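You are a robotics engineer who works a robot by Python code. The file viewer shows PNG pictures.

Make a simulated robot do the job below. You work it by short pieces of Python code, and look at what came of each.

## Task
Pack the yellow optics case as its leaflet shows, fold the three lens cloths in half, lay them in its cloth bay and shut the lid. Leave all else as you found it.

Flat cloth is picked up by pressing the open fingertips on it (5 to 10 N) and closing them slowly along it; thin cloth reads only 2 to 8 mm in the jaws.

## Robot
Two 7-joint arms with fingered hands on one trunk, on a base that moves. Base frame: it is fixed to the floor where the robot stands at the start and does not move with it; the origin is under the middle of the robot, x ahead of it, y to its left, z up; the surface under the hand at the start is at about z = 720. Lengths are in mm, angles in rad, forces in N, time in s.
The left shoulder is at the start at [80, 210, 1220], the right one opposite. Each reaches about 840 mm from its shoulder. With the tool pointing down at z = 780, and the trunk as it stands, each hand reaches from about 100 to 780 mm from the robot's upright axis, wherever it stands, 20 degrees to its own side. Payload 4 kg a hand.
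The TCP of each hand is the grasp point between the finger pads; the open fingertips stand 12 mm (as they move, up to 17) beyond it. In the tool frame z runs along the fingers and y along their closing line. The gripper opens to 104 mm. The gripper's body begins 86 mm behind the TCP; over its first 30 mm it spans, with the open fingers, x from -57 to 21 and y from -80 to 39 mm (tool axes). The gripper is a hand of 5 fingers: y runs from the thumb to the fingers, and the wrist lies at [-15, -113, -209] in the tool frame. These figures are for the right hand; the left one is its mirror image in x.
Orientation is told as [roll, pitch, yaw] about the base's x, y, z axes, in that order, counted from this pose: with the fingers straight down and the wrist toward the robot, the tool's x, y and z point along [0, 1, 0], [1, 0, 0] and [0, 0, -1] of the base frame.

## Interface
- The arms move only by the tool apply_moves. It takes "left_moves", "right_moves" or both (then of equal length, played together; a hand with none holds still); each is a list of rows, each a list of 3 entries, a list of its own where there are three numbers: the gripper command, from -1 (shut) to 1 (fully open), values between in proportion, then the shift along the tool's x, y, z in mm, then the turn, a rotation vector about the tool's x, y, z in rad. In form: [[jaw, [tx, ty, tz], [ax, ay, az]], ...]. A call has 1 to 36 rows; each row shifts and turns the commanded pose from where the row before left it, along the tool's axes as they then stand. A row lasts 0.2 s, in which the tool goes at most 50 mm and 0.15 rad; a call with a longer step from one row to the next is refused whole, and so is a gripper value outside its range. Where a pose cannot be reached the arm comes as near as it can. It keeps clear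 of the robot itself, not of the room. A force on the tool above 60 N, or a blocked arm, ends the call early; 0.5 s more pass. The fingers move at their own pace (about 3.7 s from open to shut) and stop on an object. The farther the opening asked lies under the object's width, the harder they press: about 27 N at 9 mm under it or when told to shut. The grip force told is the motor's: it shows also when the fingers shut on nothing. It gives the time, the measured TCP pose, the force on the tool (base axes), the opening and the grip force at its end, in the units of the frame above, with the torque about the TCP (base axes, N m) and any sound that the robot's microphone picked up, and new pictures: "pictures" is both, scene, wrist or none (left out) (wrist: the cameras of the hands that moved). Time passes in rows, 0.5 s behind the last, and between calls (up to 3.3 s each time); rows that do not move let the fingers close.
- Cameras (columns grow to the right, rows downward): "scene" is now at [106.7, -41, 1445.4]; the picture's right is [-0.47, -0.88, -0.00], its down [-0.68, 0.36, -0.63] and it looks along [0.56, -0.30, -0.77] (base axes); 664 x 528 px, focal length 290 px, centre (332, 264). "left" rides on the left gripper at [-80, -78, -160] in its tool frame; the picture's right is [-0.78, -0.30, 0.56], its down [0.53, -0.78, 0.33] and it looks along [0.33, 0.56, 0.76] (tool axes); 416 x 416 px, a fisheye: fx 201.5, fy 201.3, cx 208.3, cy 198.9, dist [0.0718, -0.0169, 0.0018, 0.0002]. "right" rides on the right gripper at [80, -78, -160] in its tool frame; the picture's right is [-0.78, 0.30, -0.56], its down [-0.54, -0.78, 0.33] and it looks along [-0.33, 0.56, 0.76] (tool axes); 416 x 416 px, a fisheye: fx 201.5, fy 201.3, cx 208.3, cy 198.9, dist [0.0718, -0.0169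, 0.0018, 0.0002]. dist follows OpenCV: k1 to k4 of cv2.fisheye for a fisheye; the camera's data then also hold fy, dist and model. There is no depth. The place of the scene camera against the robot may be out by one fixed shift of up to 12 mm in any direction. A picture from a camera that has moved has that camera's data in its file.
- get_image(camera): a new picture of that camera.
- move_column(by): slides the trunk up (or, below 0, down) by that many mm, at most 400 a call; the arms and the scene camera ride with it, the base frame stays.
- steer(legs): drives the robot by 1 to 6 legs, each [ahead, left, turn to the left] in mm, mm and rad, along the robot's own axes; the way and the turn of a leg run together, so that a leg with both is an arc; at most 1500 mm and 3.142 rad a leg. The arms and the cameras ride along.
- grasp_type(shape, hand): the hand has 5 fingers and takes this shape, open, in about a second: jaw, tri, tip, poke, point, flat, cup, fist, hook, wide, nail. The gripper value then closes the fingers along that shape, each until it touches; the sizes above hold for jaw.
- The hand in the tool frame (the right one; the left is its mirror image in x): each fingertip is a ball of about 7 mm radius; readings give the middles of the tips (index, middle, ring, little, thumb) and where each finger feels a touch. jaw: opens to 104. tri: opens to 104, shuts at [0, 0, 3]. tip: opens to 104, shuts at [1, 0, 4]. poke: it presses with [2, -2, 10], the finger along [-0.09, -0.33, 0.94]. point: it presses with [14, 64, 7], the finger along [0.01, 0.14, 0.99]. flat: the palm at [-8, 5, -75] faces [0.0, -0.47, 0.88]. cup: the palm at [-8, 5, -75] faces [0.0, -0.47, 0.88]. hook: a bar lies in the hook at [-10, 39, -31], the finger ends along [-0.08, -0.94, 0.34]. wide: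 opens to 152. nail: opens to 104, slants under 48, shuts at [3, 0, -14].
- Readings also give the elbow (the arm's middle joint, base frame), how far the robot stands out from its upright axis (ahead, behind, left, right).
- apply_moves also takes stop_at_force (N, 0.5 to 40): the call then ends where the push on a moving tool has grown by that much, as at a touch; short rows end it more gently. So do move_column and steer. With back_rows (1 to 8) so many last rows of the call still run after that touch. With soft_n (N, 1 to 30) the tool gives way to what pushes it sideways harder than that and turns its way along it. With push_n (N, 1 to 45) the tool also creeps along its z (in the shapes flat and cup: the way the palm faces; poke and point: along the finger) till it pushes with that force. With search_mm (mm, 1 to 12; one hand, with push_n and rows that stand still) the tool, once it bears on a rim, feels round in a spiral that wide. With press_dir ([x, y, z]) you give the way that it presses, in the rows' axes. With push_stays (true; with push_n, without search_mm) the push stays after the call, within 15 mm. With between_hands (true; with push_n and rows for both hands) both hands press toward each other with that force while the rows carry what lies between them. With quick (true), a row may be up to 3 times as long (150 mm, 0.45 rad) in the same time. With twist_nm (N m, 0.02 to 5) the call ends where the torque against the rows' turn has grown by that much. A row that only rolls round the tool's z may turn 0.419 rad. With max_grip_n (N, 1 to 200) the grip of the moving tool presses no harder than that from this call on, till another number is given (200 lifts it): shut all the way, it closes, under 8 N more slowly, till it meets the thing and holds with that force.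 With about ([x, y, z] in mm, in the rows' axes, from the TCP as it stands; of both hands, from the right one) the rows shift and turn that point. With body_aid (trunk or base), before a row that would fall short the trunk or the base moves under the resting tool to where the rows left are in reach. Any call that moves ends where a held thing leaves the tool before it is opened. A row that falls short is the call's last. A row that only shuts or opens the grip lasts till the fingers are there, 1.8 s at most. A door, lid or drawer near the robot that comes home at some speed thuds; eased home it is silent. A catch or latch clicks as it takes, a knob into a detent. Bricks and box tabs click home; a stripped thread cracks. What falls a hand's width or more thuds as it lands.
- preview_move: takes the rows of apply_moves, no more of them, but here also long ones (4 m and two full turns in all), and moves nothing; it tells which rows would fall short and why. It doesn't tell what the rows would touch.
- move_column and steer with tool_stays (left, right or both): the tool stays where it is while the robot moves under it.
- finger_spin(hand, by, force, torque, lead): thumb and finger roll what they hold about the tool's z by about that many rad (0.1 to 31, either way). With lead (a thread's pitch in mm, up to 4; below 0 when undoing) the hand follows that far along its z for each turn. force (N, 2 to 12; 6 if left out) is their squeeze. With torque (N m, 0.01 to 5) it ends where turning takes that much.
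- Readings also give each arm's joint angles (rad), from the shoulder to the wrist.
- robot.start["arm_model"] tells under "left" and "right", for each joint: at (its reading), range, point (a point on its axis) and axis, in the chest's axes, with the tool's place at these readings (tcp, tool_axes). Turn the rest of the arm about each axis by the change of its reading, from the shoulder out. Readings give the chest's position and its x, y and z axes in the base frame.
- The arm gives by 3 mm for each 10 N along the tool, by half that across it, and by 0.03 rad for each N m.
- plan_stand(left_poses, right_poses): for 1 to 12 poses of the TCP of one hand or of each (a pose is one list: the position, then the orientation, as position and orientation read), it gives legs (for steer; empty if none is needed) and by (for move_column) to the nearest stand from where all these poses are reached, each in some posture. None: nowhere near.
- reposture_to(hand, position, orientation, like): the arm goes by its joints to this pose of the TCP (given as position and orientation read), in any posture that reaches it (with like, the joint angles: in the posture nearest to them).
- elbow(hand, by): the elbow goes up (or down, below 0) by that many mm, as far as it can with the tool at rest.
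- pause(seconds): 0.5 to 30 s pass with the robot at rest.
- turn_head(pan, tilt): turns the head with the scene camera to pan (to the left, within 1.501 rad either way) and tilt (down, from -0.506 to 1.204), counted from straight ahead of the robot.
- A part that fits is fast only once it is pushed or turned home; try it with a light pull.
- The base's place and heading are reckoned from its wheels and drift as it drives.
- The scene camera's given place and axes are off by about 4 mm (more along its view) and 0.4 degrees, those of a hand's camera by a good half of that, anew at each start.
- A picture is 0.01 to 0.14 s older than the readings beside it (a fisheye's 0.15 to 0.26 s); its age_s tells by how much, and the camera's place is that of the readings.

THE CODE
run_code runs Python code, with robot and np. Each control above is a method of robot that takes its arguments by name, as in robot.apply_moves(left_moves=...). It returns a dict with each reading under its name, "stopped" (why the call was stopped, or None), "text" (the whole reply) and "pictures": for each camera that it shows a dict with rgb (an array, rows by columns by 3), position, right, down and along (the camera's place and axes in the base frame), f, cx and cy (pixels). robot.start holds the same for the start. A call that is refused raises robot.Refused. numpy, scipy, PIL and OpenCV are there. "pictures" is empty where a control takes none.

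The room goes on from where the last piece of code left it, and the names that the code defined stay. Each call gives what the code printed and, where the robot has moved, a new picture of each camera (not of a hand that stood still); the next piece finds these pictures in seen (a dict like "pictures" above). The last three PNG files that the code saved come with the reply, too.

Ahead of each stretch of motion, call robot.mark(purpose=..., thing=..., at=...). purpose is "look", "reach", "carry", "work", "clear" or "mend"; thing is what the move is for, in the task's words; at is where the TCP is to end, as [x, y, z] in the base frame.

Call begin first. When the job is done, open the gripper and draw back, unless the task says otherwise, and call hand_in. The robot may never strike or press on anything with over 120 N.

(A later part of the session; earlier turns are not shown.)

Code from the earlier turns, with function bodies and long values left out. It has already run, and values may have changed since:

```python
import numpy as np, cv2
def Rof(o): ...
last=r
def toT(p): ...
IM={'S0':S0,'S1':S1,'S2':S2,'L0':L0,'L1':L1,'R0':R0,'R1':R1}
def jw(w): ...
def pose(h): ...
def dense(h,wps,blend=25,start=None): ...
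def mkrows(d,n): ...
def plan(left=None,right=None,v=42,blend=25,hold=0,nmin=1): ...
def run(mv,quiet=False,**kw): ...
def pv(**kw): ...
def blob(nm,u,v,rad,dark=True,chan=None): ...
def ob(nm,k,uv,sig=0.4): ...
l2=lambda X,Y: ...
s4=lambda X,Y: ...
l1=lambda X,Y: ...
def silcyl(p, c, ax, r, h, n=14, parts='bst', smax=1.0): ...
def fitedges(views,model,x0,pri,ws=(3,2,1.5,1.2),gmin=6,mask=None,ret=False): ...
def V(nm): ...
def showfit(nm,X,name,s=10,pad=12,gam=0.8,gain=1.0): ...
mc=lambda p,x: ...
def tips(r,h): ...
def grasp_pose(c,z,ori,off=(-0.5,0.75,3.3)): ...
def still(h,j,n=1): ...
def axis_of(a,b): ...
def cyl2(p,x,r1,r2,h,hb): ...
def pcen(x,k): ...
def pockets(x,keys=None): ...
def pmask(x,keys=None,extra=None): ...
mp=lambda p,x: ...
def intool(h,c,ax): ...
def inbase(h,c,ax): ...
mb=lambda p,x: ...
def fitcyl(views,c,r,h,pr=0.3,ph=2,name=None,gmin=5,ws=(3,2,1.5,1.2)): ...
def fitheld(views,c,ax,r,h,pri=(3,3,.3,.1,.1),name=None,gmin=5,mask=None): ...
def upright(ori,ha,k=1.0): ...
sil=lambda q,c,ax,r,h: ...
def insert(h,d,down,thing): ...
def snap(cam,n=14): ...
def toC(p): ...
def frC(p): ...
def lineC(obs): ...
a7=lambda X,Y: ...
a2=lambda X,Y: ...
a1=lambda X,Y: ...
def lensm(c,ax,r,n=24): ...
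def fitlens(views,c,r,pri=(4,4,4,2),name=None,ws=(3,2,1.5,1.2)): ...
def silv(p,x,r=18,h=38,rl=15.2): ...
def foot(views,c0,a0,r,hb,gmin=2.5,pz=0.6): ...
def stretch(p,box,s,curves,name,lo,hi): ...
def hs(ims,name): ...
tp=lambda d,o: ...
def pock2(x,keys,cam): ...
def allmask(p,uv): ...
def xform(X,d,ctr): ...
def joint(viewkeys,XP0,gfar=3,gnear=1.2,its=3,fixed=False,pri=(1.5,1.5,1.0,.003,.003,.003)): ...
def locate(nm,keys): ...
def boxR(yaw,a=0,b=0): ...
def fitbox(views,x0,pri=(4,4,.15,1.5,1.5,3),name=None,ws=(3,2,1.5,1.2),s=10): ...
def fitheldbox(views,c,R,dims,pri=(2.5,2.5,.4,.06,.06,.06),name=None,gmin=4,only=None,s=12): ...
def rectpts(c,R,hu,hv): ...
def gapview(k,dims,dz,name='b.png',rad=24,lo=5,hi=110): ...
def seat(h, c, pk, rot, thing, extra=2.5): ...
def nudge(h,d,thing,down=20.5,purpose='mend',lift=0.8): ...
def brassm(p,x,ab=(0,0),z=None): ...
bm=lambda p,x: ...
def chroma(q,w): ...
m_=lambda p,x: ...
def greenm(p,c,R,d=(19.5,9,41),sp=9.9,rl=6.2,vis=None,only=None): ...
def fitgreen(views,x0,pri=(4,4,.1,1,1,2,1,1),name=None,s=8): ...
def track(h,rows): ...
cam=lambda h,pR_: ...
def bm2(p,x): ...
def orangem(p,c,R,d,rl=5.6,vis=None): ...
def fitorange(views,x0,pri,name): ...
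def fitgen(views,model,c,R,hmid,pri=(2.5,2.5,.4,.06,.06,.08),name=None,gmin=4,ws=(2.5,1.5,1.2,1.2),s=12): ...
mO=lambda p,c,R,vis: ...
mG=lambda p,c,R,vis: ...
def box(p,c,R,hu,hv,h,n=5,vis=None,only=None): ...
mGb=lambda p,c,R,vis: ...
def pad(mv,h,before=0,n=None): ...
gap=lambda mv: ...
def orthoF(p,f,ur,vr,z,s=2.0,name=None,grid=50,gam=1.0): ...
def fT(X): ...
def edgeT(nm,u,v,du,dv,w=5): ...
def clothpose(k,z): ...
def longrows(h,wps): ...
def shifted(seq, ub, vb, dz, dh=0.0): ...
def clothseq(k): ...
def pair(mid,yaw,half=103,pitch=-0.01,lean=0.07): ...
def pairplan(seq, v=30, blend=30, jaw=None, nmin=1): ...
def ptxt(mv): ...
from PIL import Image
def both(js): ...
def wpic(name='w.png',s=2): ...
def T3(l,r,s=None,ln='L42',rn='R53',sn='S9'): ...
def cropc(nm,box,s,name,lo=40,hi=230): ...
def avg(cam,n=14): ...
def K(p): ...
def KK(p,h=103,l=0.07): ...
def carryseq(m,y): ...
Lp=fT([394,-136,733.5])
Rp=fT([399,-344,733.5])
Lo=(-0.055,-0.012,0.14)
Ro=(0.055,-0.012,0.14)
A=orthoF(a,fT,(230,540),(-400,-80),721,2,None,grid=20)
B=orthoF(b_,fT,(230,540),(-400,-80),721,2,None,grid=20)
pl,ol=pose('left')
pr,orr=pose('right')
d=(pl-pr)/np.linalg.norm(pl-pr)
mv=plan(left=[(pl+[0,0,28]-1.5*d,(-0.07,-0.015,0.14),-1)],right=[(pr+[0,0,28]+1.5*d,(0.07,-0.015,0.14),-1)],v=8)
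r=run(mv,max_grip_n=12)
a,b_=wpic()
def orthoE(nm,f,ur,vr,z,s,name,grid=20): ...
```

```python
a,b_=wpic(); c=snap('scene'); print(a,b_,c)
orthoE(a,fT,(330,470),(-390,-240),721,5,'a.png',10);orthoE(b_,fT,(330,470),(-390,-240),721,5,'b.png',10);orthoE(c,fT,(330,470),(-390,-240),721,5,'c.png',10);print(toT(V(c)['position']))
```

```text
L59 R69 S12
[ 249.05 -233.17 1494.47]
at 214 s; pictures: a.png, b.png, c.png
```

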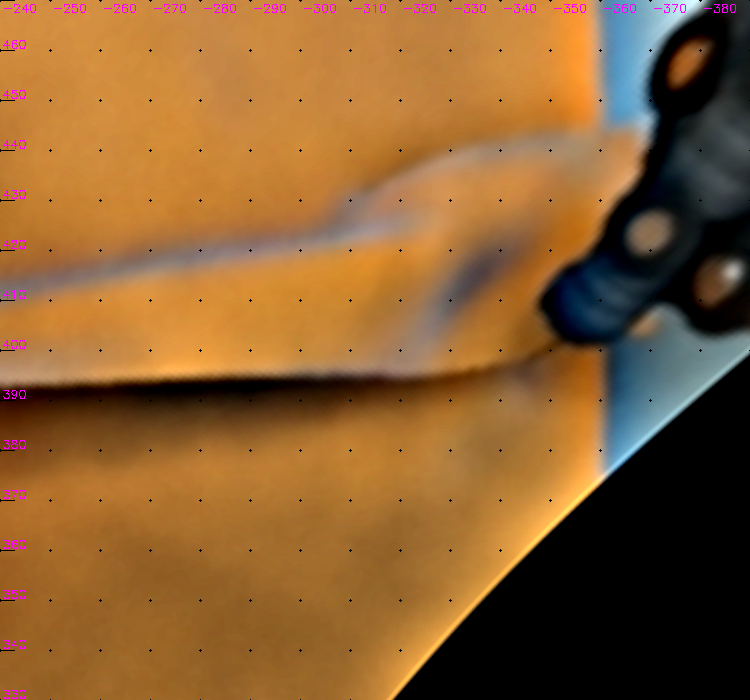

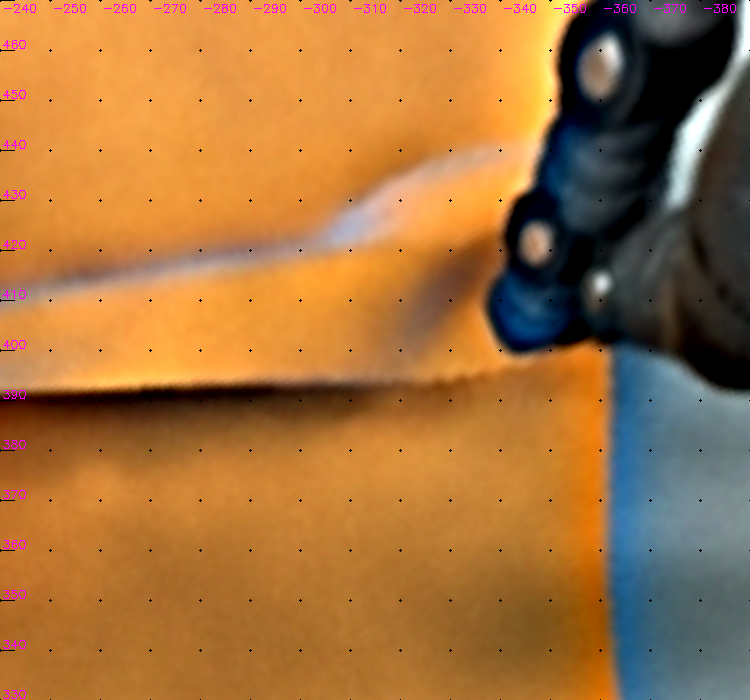

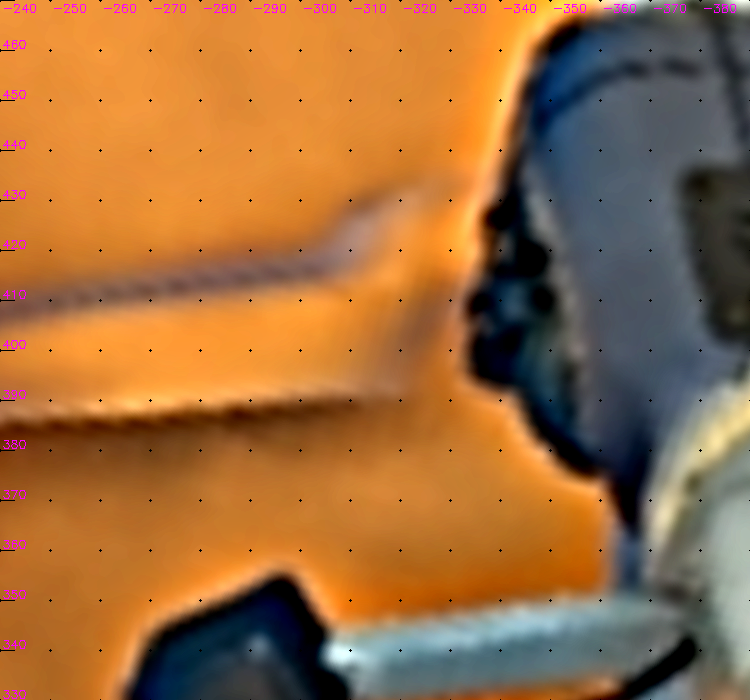

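```python
pr,orr=pose('right'); Ro=(0.0,-0.015,0.22)
t1=fT([412,-343,757]); t2=fT([413,-343,733.5])
robot.mark(purpose='mend',thing='orange lens cloth (right end slipped)',at=[float(x) for x in t2])
mv=plan(right=[(t1,Ro,jw(52))],v=5,nmin=9)
for row in mv['right_moves']: row[0]=jw(52)
mv2=dict(mv); mv2['left_moves']=[[-1,[0,0,0],[0,0,0]]]*len(mv['right_moves']); print(gap(mv2),len(mv['right_moves']),ptxt(mv))
r=run(mv,max_grip_n=200)
mv=plan(right=[(t2,Ro,jw(52))],v=12)
mv2=dict(mv); mv2['left_moves']=[[-1,[0,0,0],[0,0,0]]]*len(mv['right_moves']); print(gap(mv2),len(mv['right_moves']),ptxt(mv))
r=run(mv)
r=run(still('right',jw(52),4),push_n=6)
print(r['right_fingertips'])
a,b_=wpic(); print(a,b_,toT(pose('right')[0]))
orthoE(a,fT,(280,520),(-390,-240),721,3.5,'a.png',20);orthoE(b_,fT,(280,520),(-390,-240),721,3.5,'b.png',20);
```

```text
63.52067437643222 10 every row is in reach
t 216.7 stopped: None
  right [ 450.2 -291.5  756.7] [0.0, -0.016, 0.22] F [-0.8, -0.6, 0.7] w 51.4 gf 0.0 elb [66.0, -412.0, 1061.0]
  >> ["right joints allow a turn about the tool's z of: [0.175, -2.269]"]
65.34553011666478 2 every row is in reach
t 217.6 stopped: None
  right [ 451.1 -291.3  734. ] [0.0, -0.016, 0.218] F [-0.6, -0.8, 1.0] w 51.4 gf 0.0 elb [73.0, -410.0, 1055.0]
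  >> ["right joints allow a turn about the tool's z of: [0.175, -2.269]"]
t 218.5 stopped: None
  right [ 451.6 -291.1  732.3] [0.0, -0.014, 0.218] F [-0.8, -1.2, 4.7] w 51.9 gf 0.0 elb [74.0, -409.0, 1054.0]
  >> ["right joints allow a turn about the tool's z of: [0.175, -2.269]"]
[[7.3, 33.0, 4.1], [-9.0, 33.1, 4.3], [-24.2, -7.4, -54.7], [-36.3, -7.9, -62.0], [0.3, -35.3, 2.6]]
L60 R70 [ 413.85 -342.65  732.3 ]
at 219 s; pictures: scene, right, w.png, a.png, b.png
```

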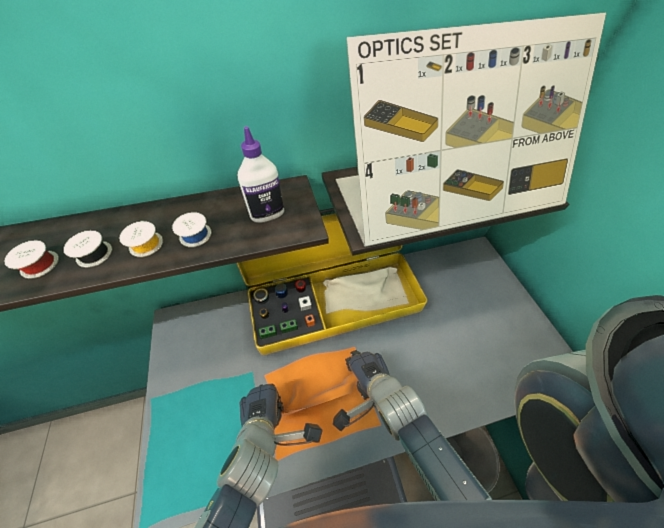

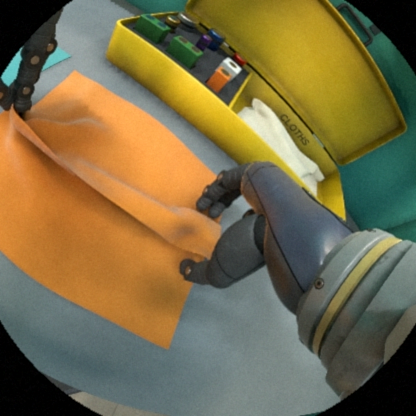

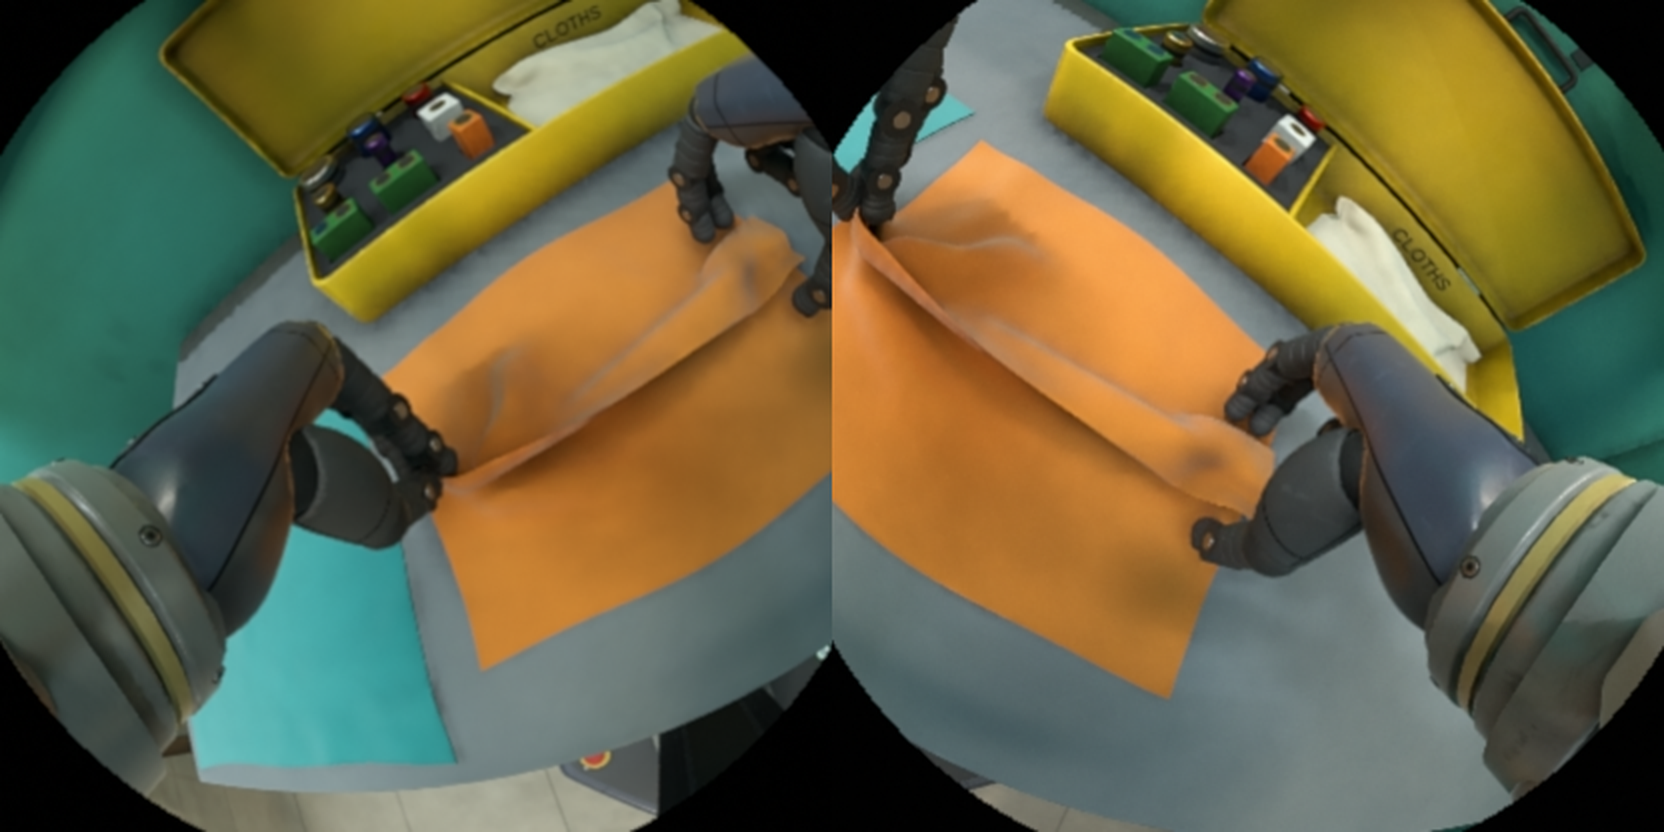

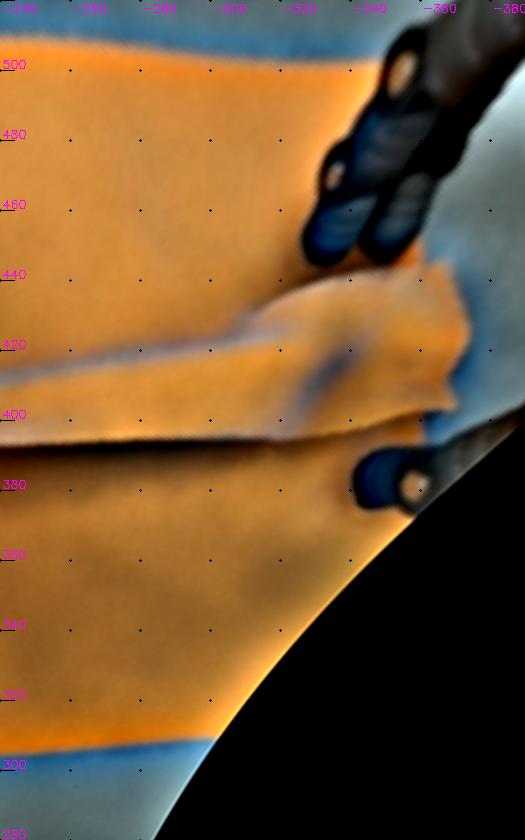

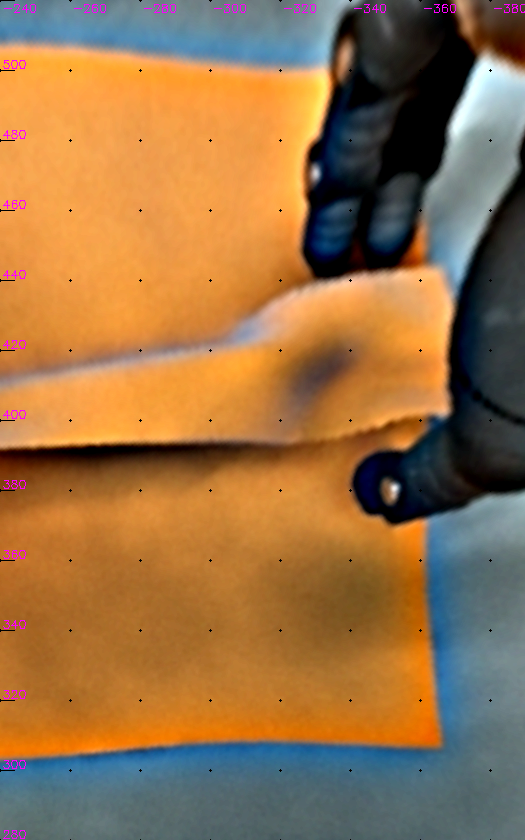

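```python
r=run(still('right',jw(100),1),push_n=6)
print(r['right_fingertips'])
a,b_=wpic(); print(a,b_,toT(pose('right')[0]))
orthoE(a,fT,(260,540),(-390,-100),721,3,'a.png',20);orthoE(b_,fT,(260,540),(-390,-100),721,3,'b.png',20);
```

```text
t 220.0 stopped: None
  right [ 450.6 -291.4  730.8] [0.0, -0.017, 0.218] F [-1.3, -1.7, 8.0] w 95.3 gf 3.9 elb [74.0, -409.0, 1054.0]
  >> ["right joints allow a turn about the tool's z of: [0.175, -2.269]"]
[[9.3, 53.3, 4.1], [-7.9, 57.3, 3.8], [-25.3, -7.4, -56.9], [-36.4, -8.1, -65.0], [-0.3, -60.1, 2.5]]
L61 R71 [ 412.82 -342.83  730.8 ]
at 220 s; pictures: scene, right, w.png, a.png, b.png
```

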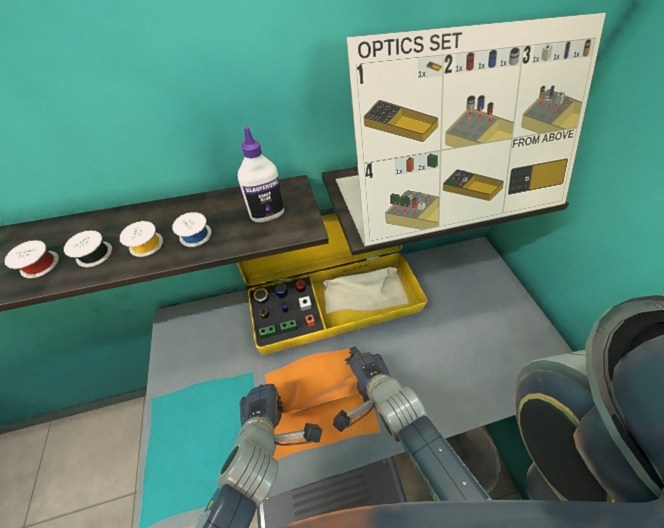

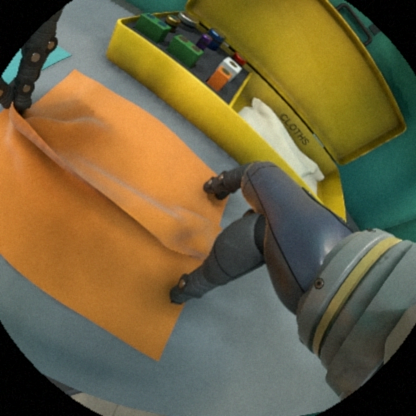

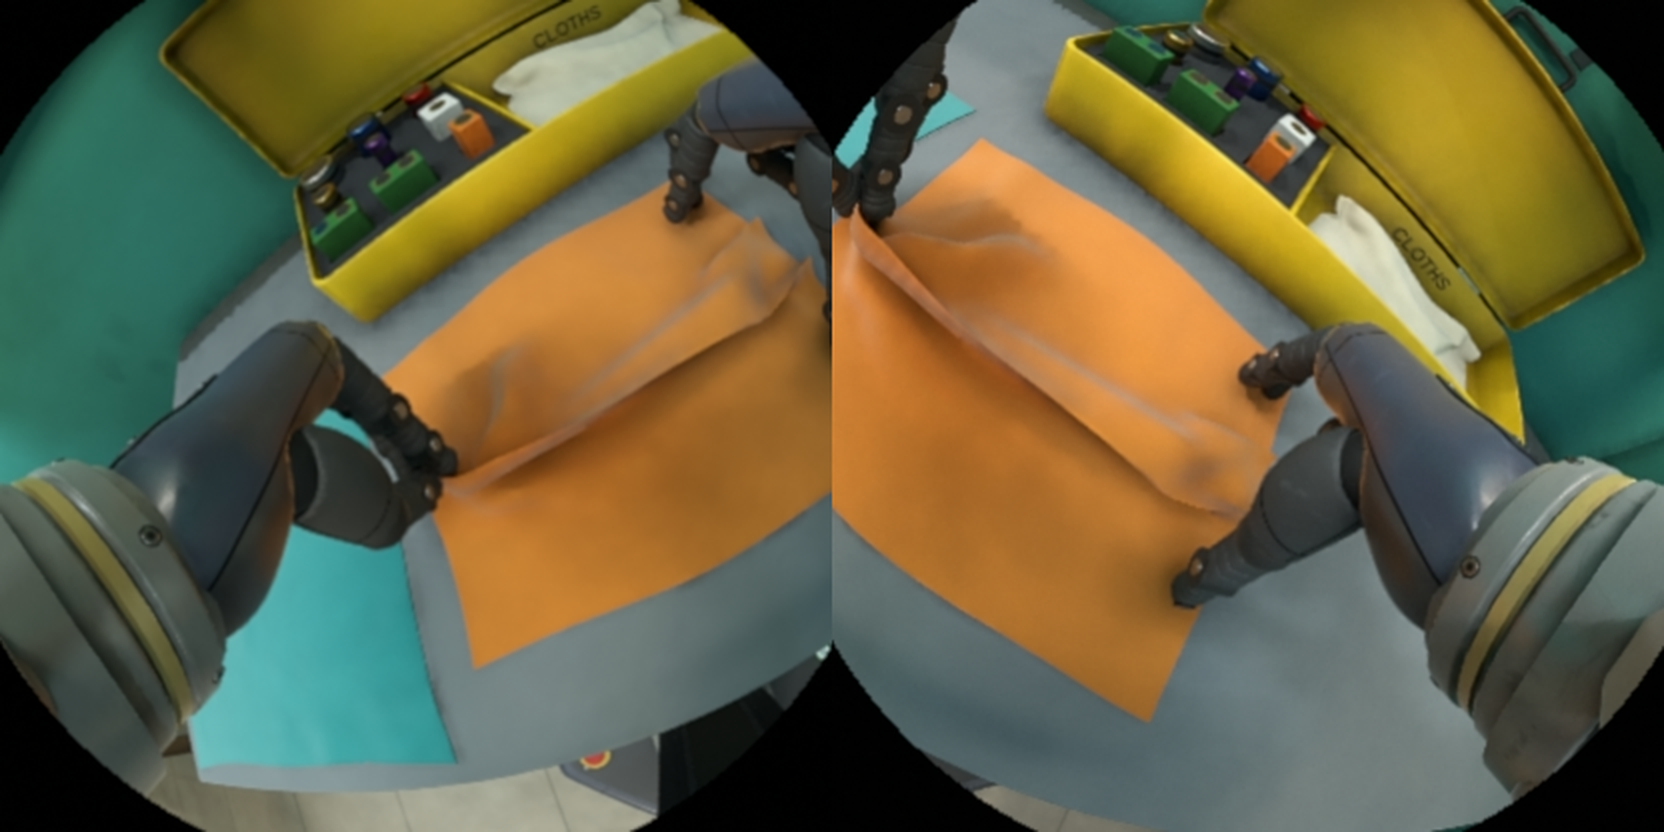

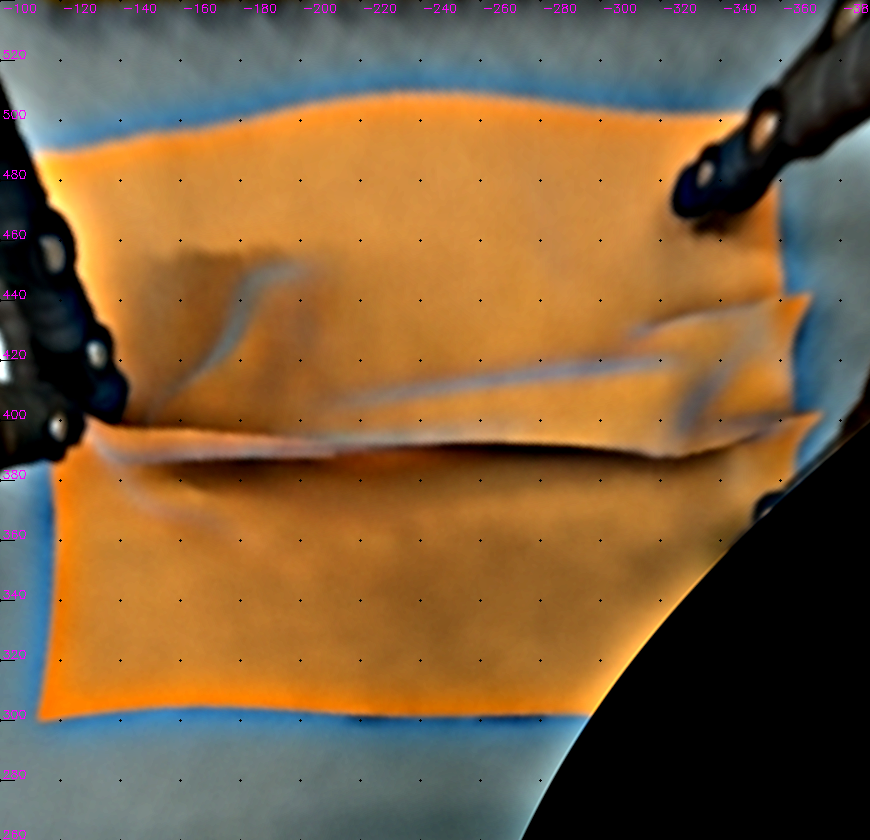

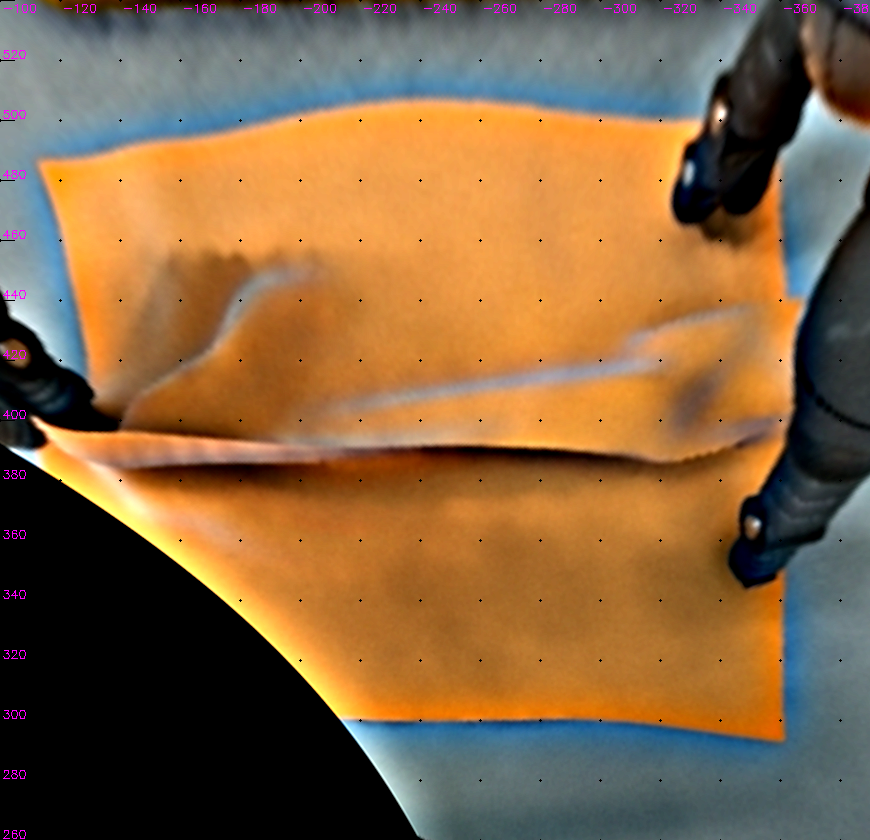

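```python
print(last['right_moment'],last['right_ft_force'],last['right_mean force'],last['left_moment'],last['left_ft_force'])
print(last['text'])
cropc('L61',(300,70,416,186),8,'a.png',20,240);cropc('R71',(140,150,260,320),6,'b.png',20,250)
```

```text
Traceback (most recent call last):
  File "code142", line 1, in <module>
    print(last['right_moment'],last['right_ft_force'],last['right_mean force'],last['left_moment'],last['left_ft_force'])
                                                      ~~~~^^^^^^^^^^^^^^^^^^^^
KeyError: 'right_mean force'
at 220 s; pictures: none, as the robot has not moved
```

```python
print(last['text'])
cropc('L61',(300,70,416,186),8,'a.png',20,240);cropc('R71',(140,150,260,320),6,'b.png',20,250)
```

```text
time: 220.0
left_position: [407.3, -89.5, 756.0]
left_orientation: [-0.065, -0.007, 0.143]
left_ft_force: [0.3, 1.0, -1.2]
left_moment: [-0.21, 0.18, -0.18]
left_grip_width: 1.3
left_finger_force: 12.7
left_shape: tri
left_fingertips: [[-8.7, -0.4, 2.6], [9.1, 4.2, 1.0], [25.2, -4.0, -66.0], [37.0, -5.8, -70.9], [3.4, -7.3, 1.0]]
left_joint angles: [-0.187, -0.634, -0.37, 1.805, -0.719, -0.681, 0.915]
left_elbow: [29.0, 44.0, 1050.0]
right_position: [450.6, -291.4, 730.8]
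right_orientation: [0.0, -0.017, 0.218]
right_ft_force: [-1.3, -1.7, 8.0]
right_moment: [0.15, 0.04, 0.0]
right_grip_width: 95.3
right_finger_force: 3.9
right_shape: tri
right_fingertips: [[9.3, 53.3, 4.1], [-7.9, 57.3, 3.8], [-25.3, -7.4, -56.9], [-36.4, -8.1, -65.0], [-0.3, -60.1, 2.5]]
right_joint angles: [0.063, -0.653, -0.215, 1.745, -0.251, -0.45, 0.157]
right_elbow: [74.0, -409.0, 1054.0]
right joints allow a turn about the tool's z of: [0.175, -2.269]
trunk travel left (down, up): [-655.0, 185.0]
robot x, y, heading: [168.1, -196.2, 0.121]
stands out: [350.0, 270.0, 320.0, 280.0]
chest position: [165.6, -194.3, 1280.6]
chest axes: [[0.9928, 0.1195, 0.0004], [-0.1195, 0.9928, -0.0002], [-0.0004, 0.0001, 1.0]]
head pan, tilt: [-0.25, 0.949]
at 220 s; pictures: a.png, b.png
```

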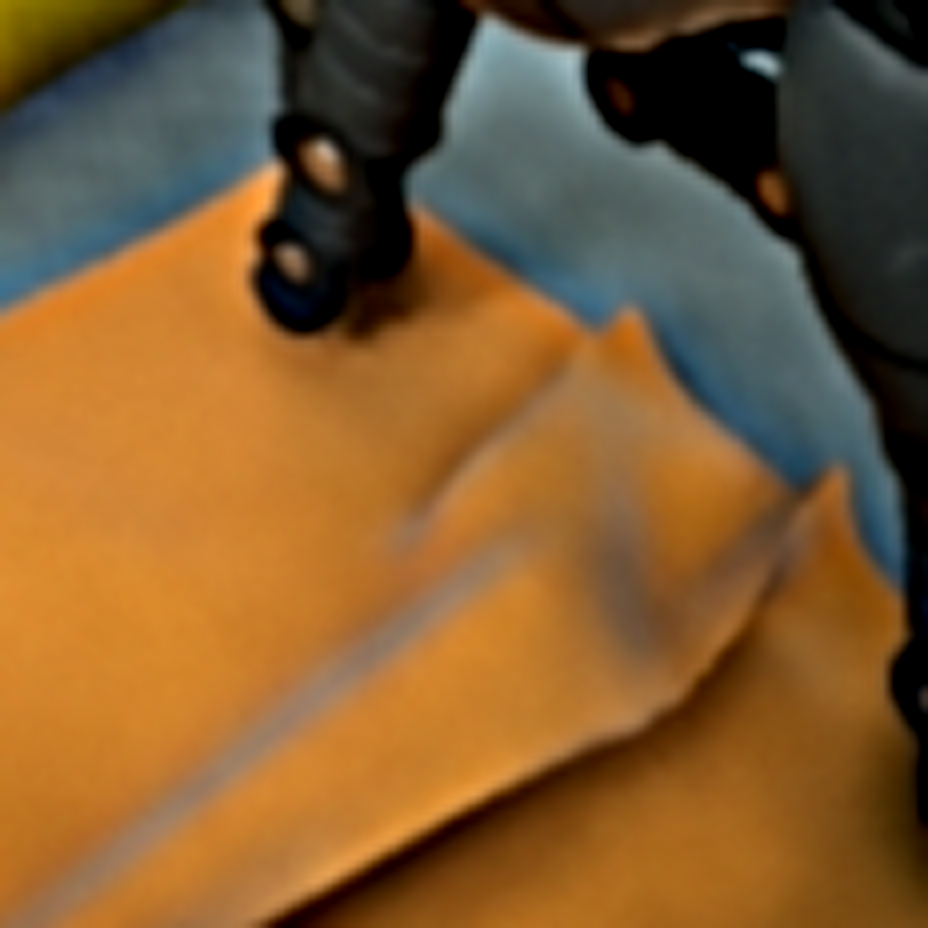

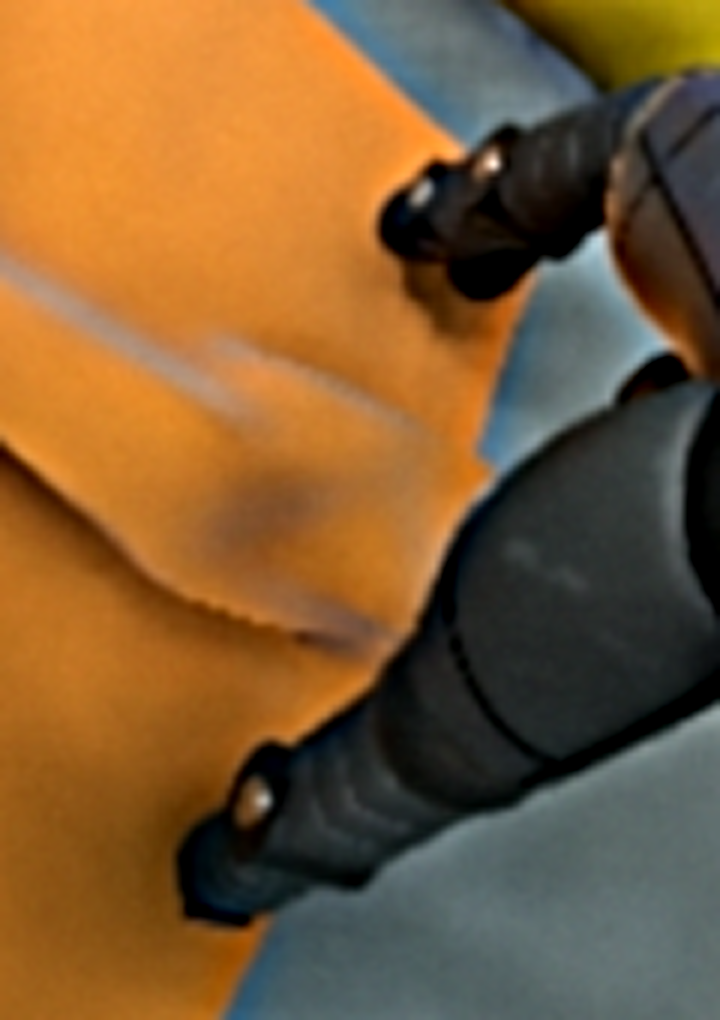

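```python
pr,orr=pose('right'); Ro=(0.0,-0.008,0.28)
t0=pr+[0,0,20]; t1=fT([394,-345,750]); t2=fT([394,-345,733.8])
robot.mark(purpose='reach',thing='orange lens cloth',at=[float(x) for x in t2])
mv=plan(right=[(t0,orr,jw(100)),(t1+[0,0,2],Ro,jw(22))],v=5,blend=8,nmin=14)
for i,row in enumerate(mv['right_moves']): row[0]=jw(22) if i>=2 else jw(95)
mv2=dict(mv); mv2['left_moves']=[[-1,[0,0,0],[0,0,0]]]*len(mv['right_moves']); print(gap(mv2),len(mv['right_moves']),ptxt(mv))
```

```text
64.77109236283354 14 every row is in reach
at 220 s; pictures: scene
```

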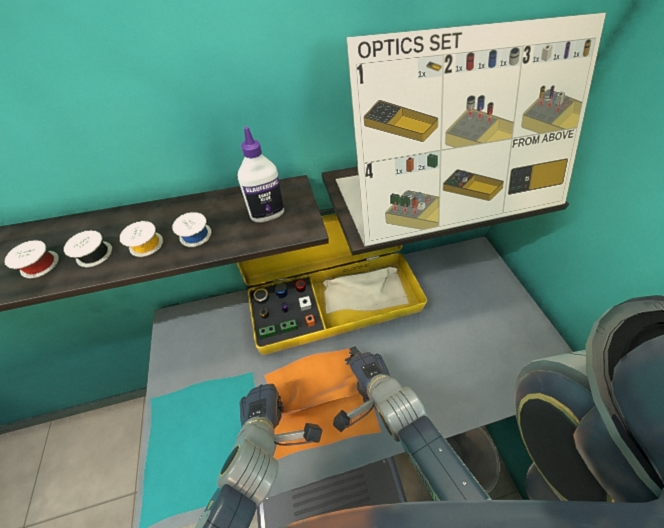

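```python
up=[[jw(100),(Rof(orr).T@np.array([0,0,11.])).tolist(),[0,0,0]]]*2
d=dense('right',[(t1,Ro,jw(22))],0,start=(pr+[0,0,19.5],orr)); rows=mkrows(d,9)
for row in rows: row[0]=jw(22)
r=run({'right_moves':up+rows})
print(toT(pose('right')[0]))
r=run(plan(right=[(t2,Ro,jw(22))],v=8))
a,b_=wpic(); print(a,b_,toT(pose('right')[0]),r['right_fingertips'])
cropc(a,(300,70,416,186),7,'a.png',20,240);cropc(b_,(140,170,260,290),7,'b.png',20,250)
```

```text
t 222.6 stopped: None
  right [ 433.1 -295.9  749.9] [-0.002, -0.007, 0.283] F [-0.1, -1.1, -0.4] w 20.4 gf 0.0 elb [61.0, -431.0, 1068.0]
  >> ["right joints allow a turn about the tool's z of: [0.175, -2.443]"]
[ 394.91 -345.22  749.9 ]
t 223.6 stopped: None
  right [ 432.  -296.   733.9] [-0.002, -0.007, 0.283] F [0.5, -0.6, 0.5] w 20.4 gf 0.0 elb [65.0, -429.0, 1064.0]
  >> ["right joints allow a turn about the tool's z of: [0.175, -2.443]"]
L62 R72 [ 393.8  -345.19  733.9 ] [[7.7, 17.7, 4.5], [-8.6, 18.4, 3.5], [-24.9, -7.1, -55.9], [-36.8, -8.1, -61.6], [0.2, -19.8, 3.1]]
at 224 s; pictures: scene, right, w.png, a.png, b.png
```

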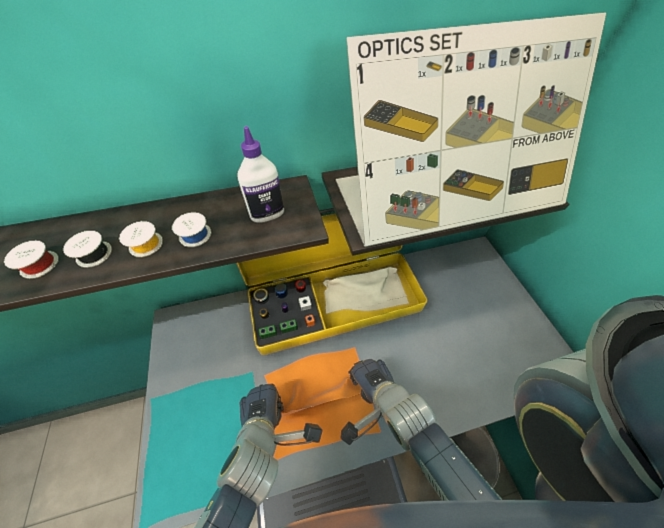

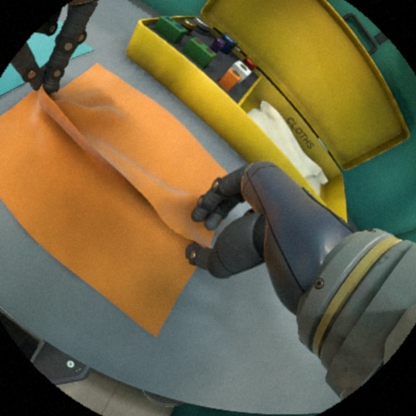

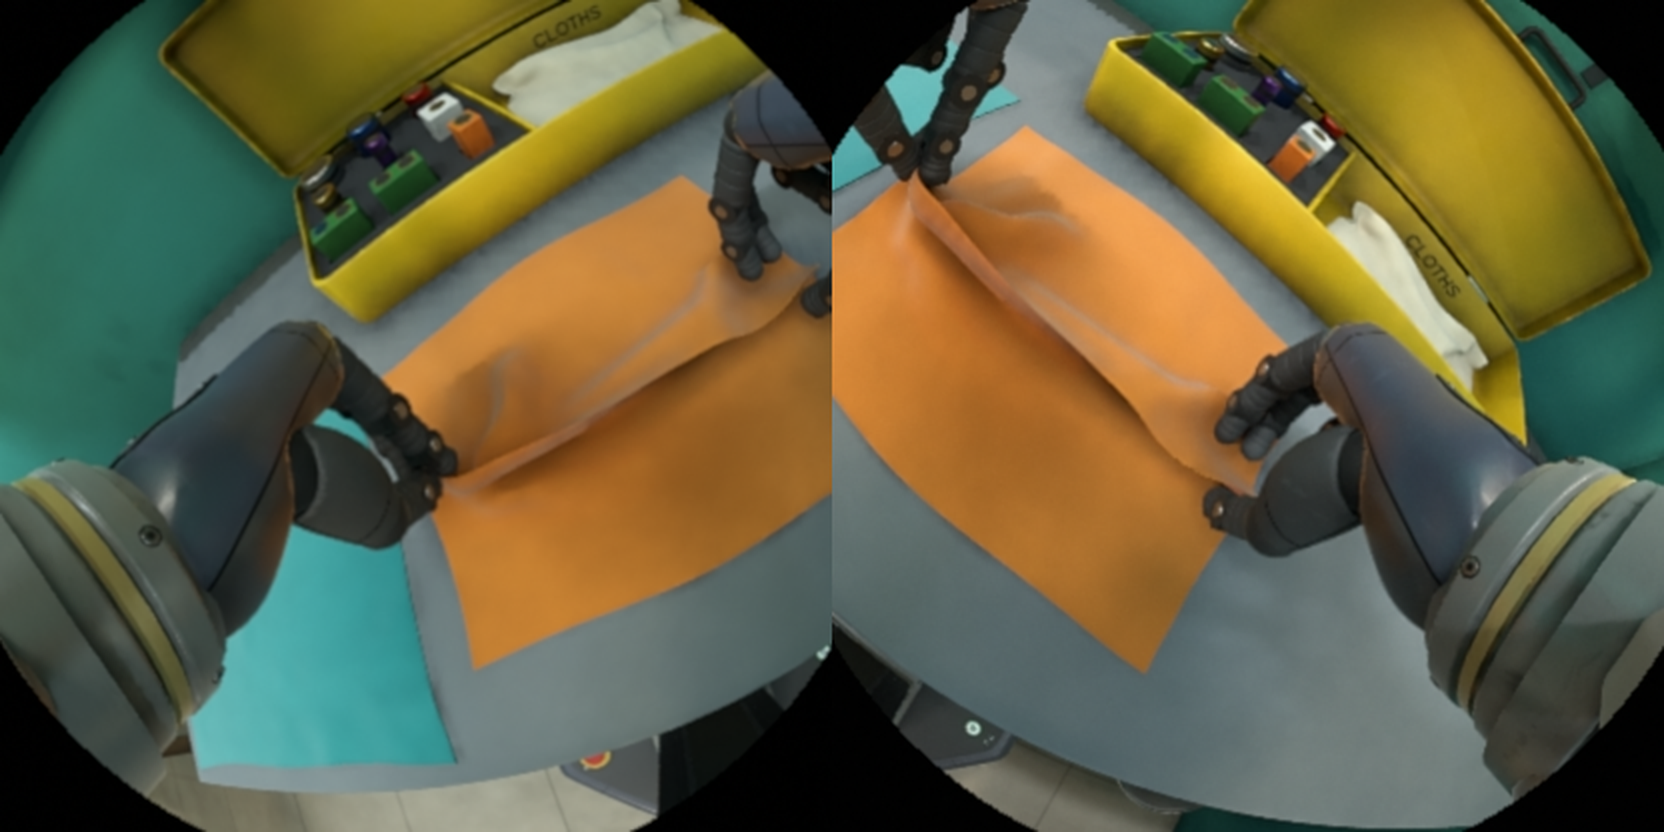

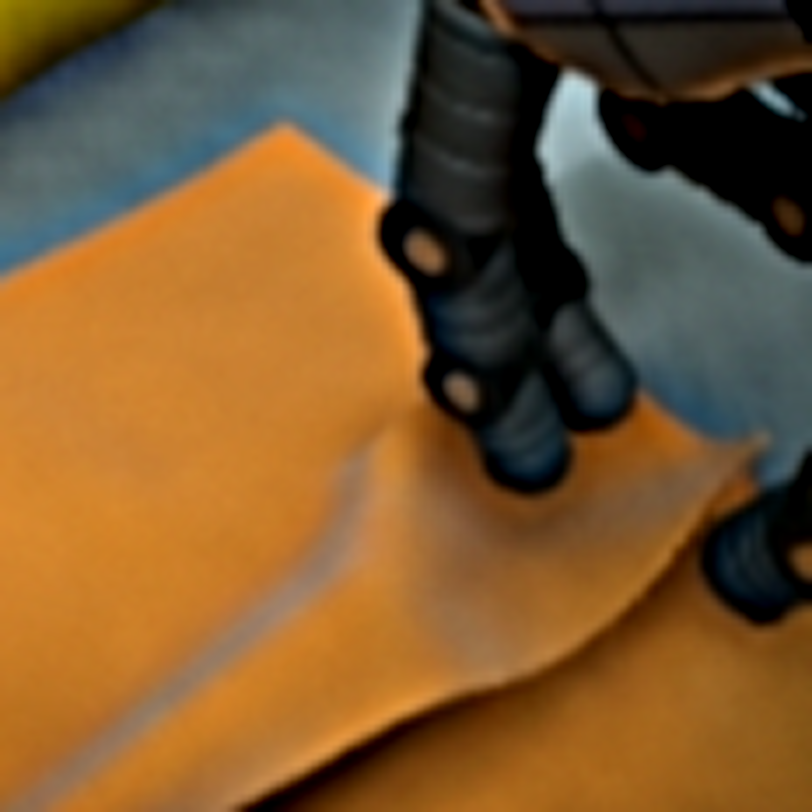

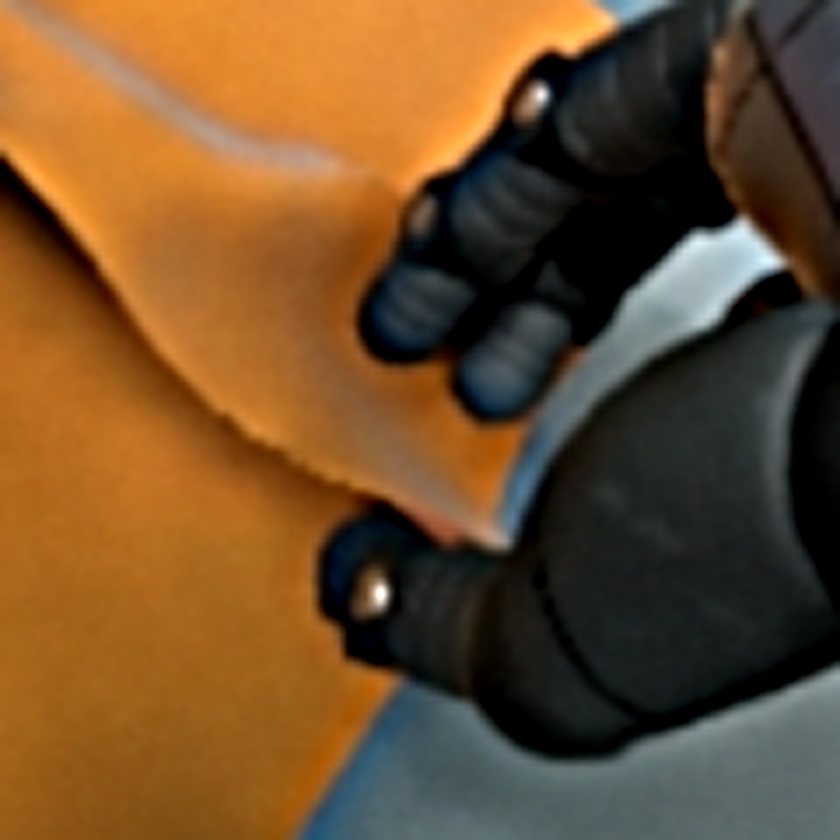

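```python
robot.mark(purpose='work',thing='orange lens cloth (pinch up)',at=[float(x) for x in t2])
r=run({'right_moves':[[jw(22),[0,0,0],[0,0,0]]]*3+[[-1,[0,0,0],[0,0,0]]]},push_n=3.5,max_grip_n=12)
print(r['right_fingertips'])
a,b_=wpic(); print(a,b_)
cropc(a,(300,70,416,186),7,'a.png',20,240);cropc(b_,(140,170,260,290),7,'b.png',20,250)
```

```text
t 226.2 stopped: None
  right [ 432.5 -295.3  732.2] [-0.002, -0.007, 0.283] F [-0.7, 0.7, 3.1] w 0.0 gf 12.4 elb [66.0, -429.0, 1063.0]
  >> ["right joints allow a turn about the tool's z of: [0.175, -2.443]"]
[[7.1, -0.8, 3.1], [-9.1, 0.3, 3.3], [-24.5, -6.7, -59.4], [-35.9, -8.2, -66.4], [-1.4, -13.5, 3.4]]
L63 R73
at 226 s; pictures: scene, right, w.png, a.png, b.png
```

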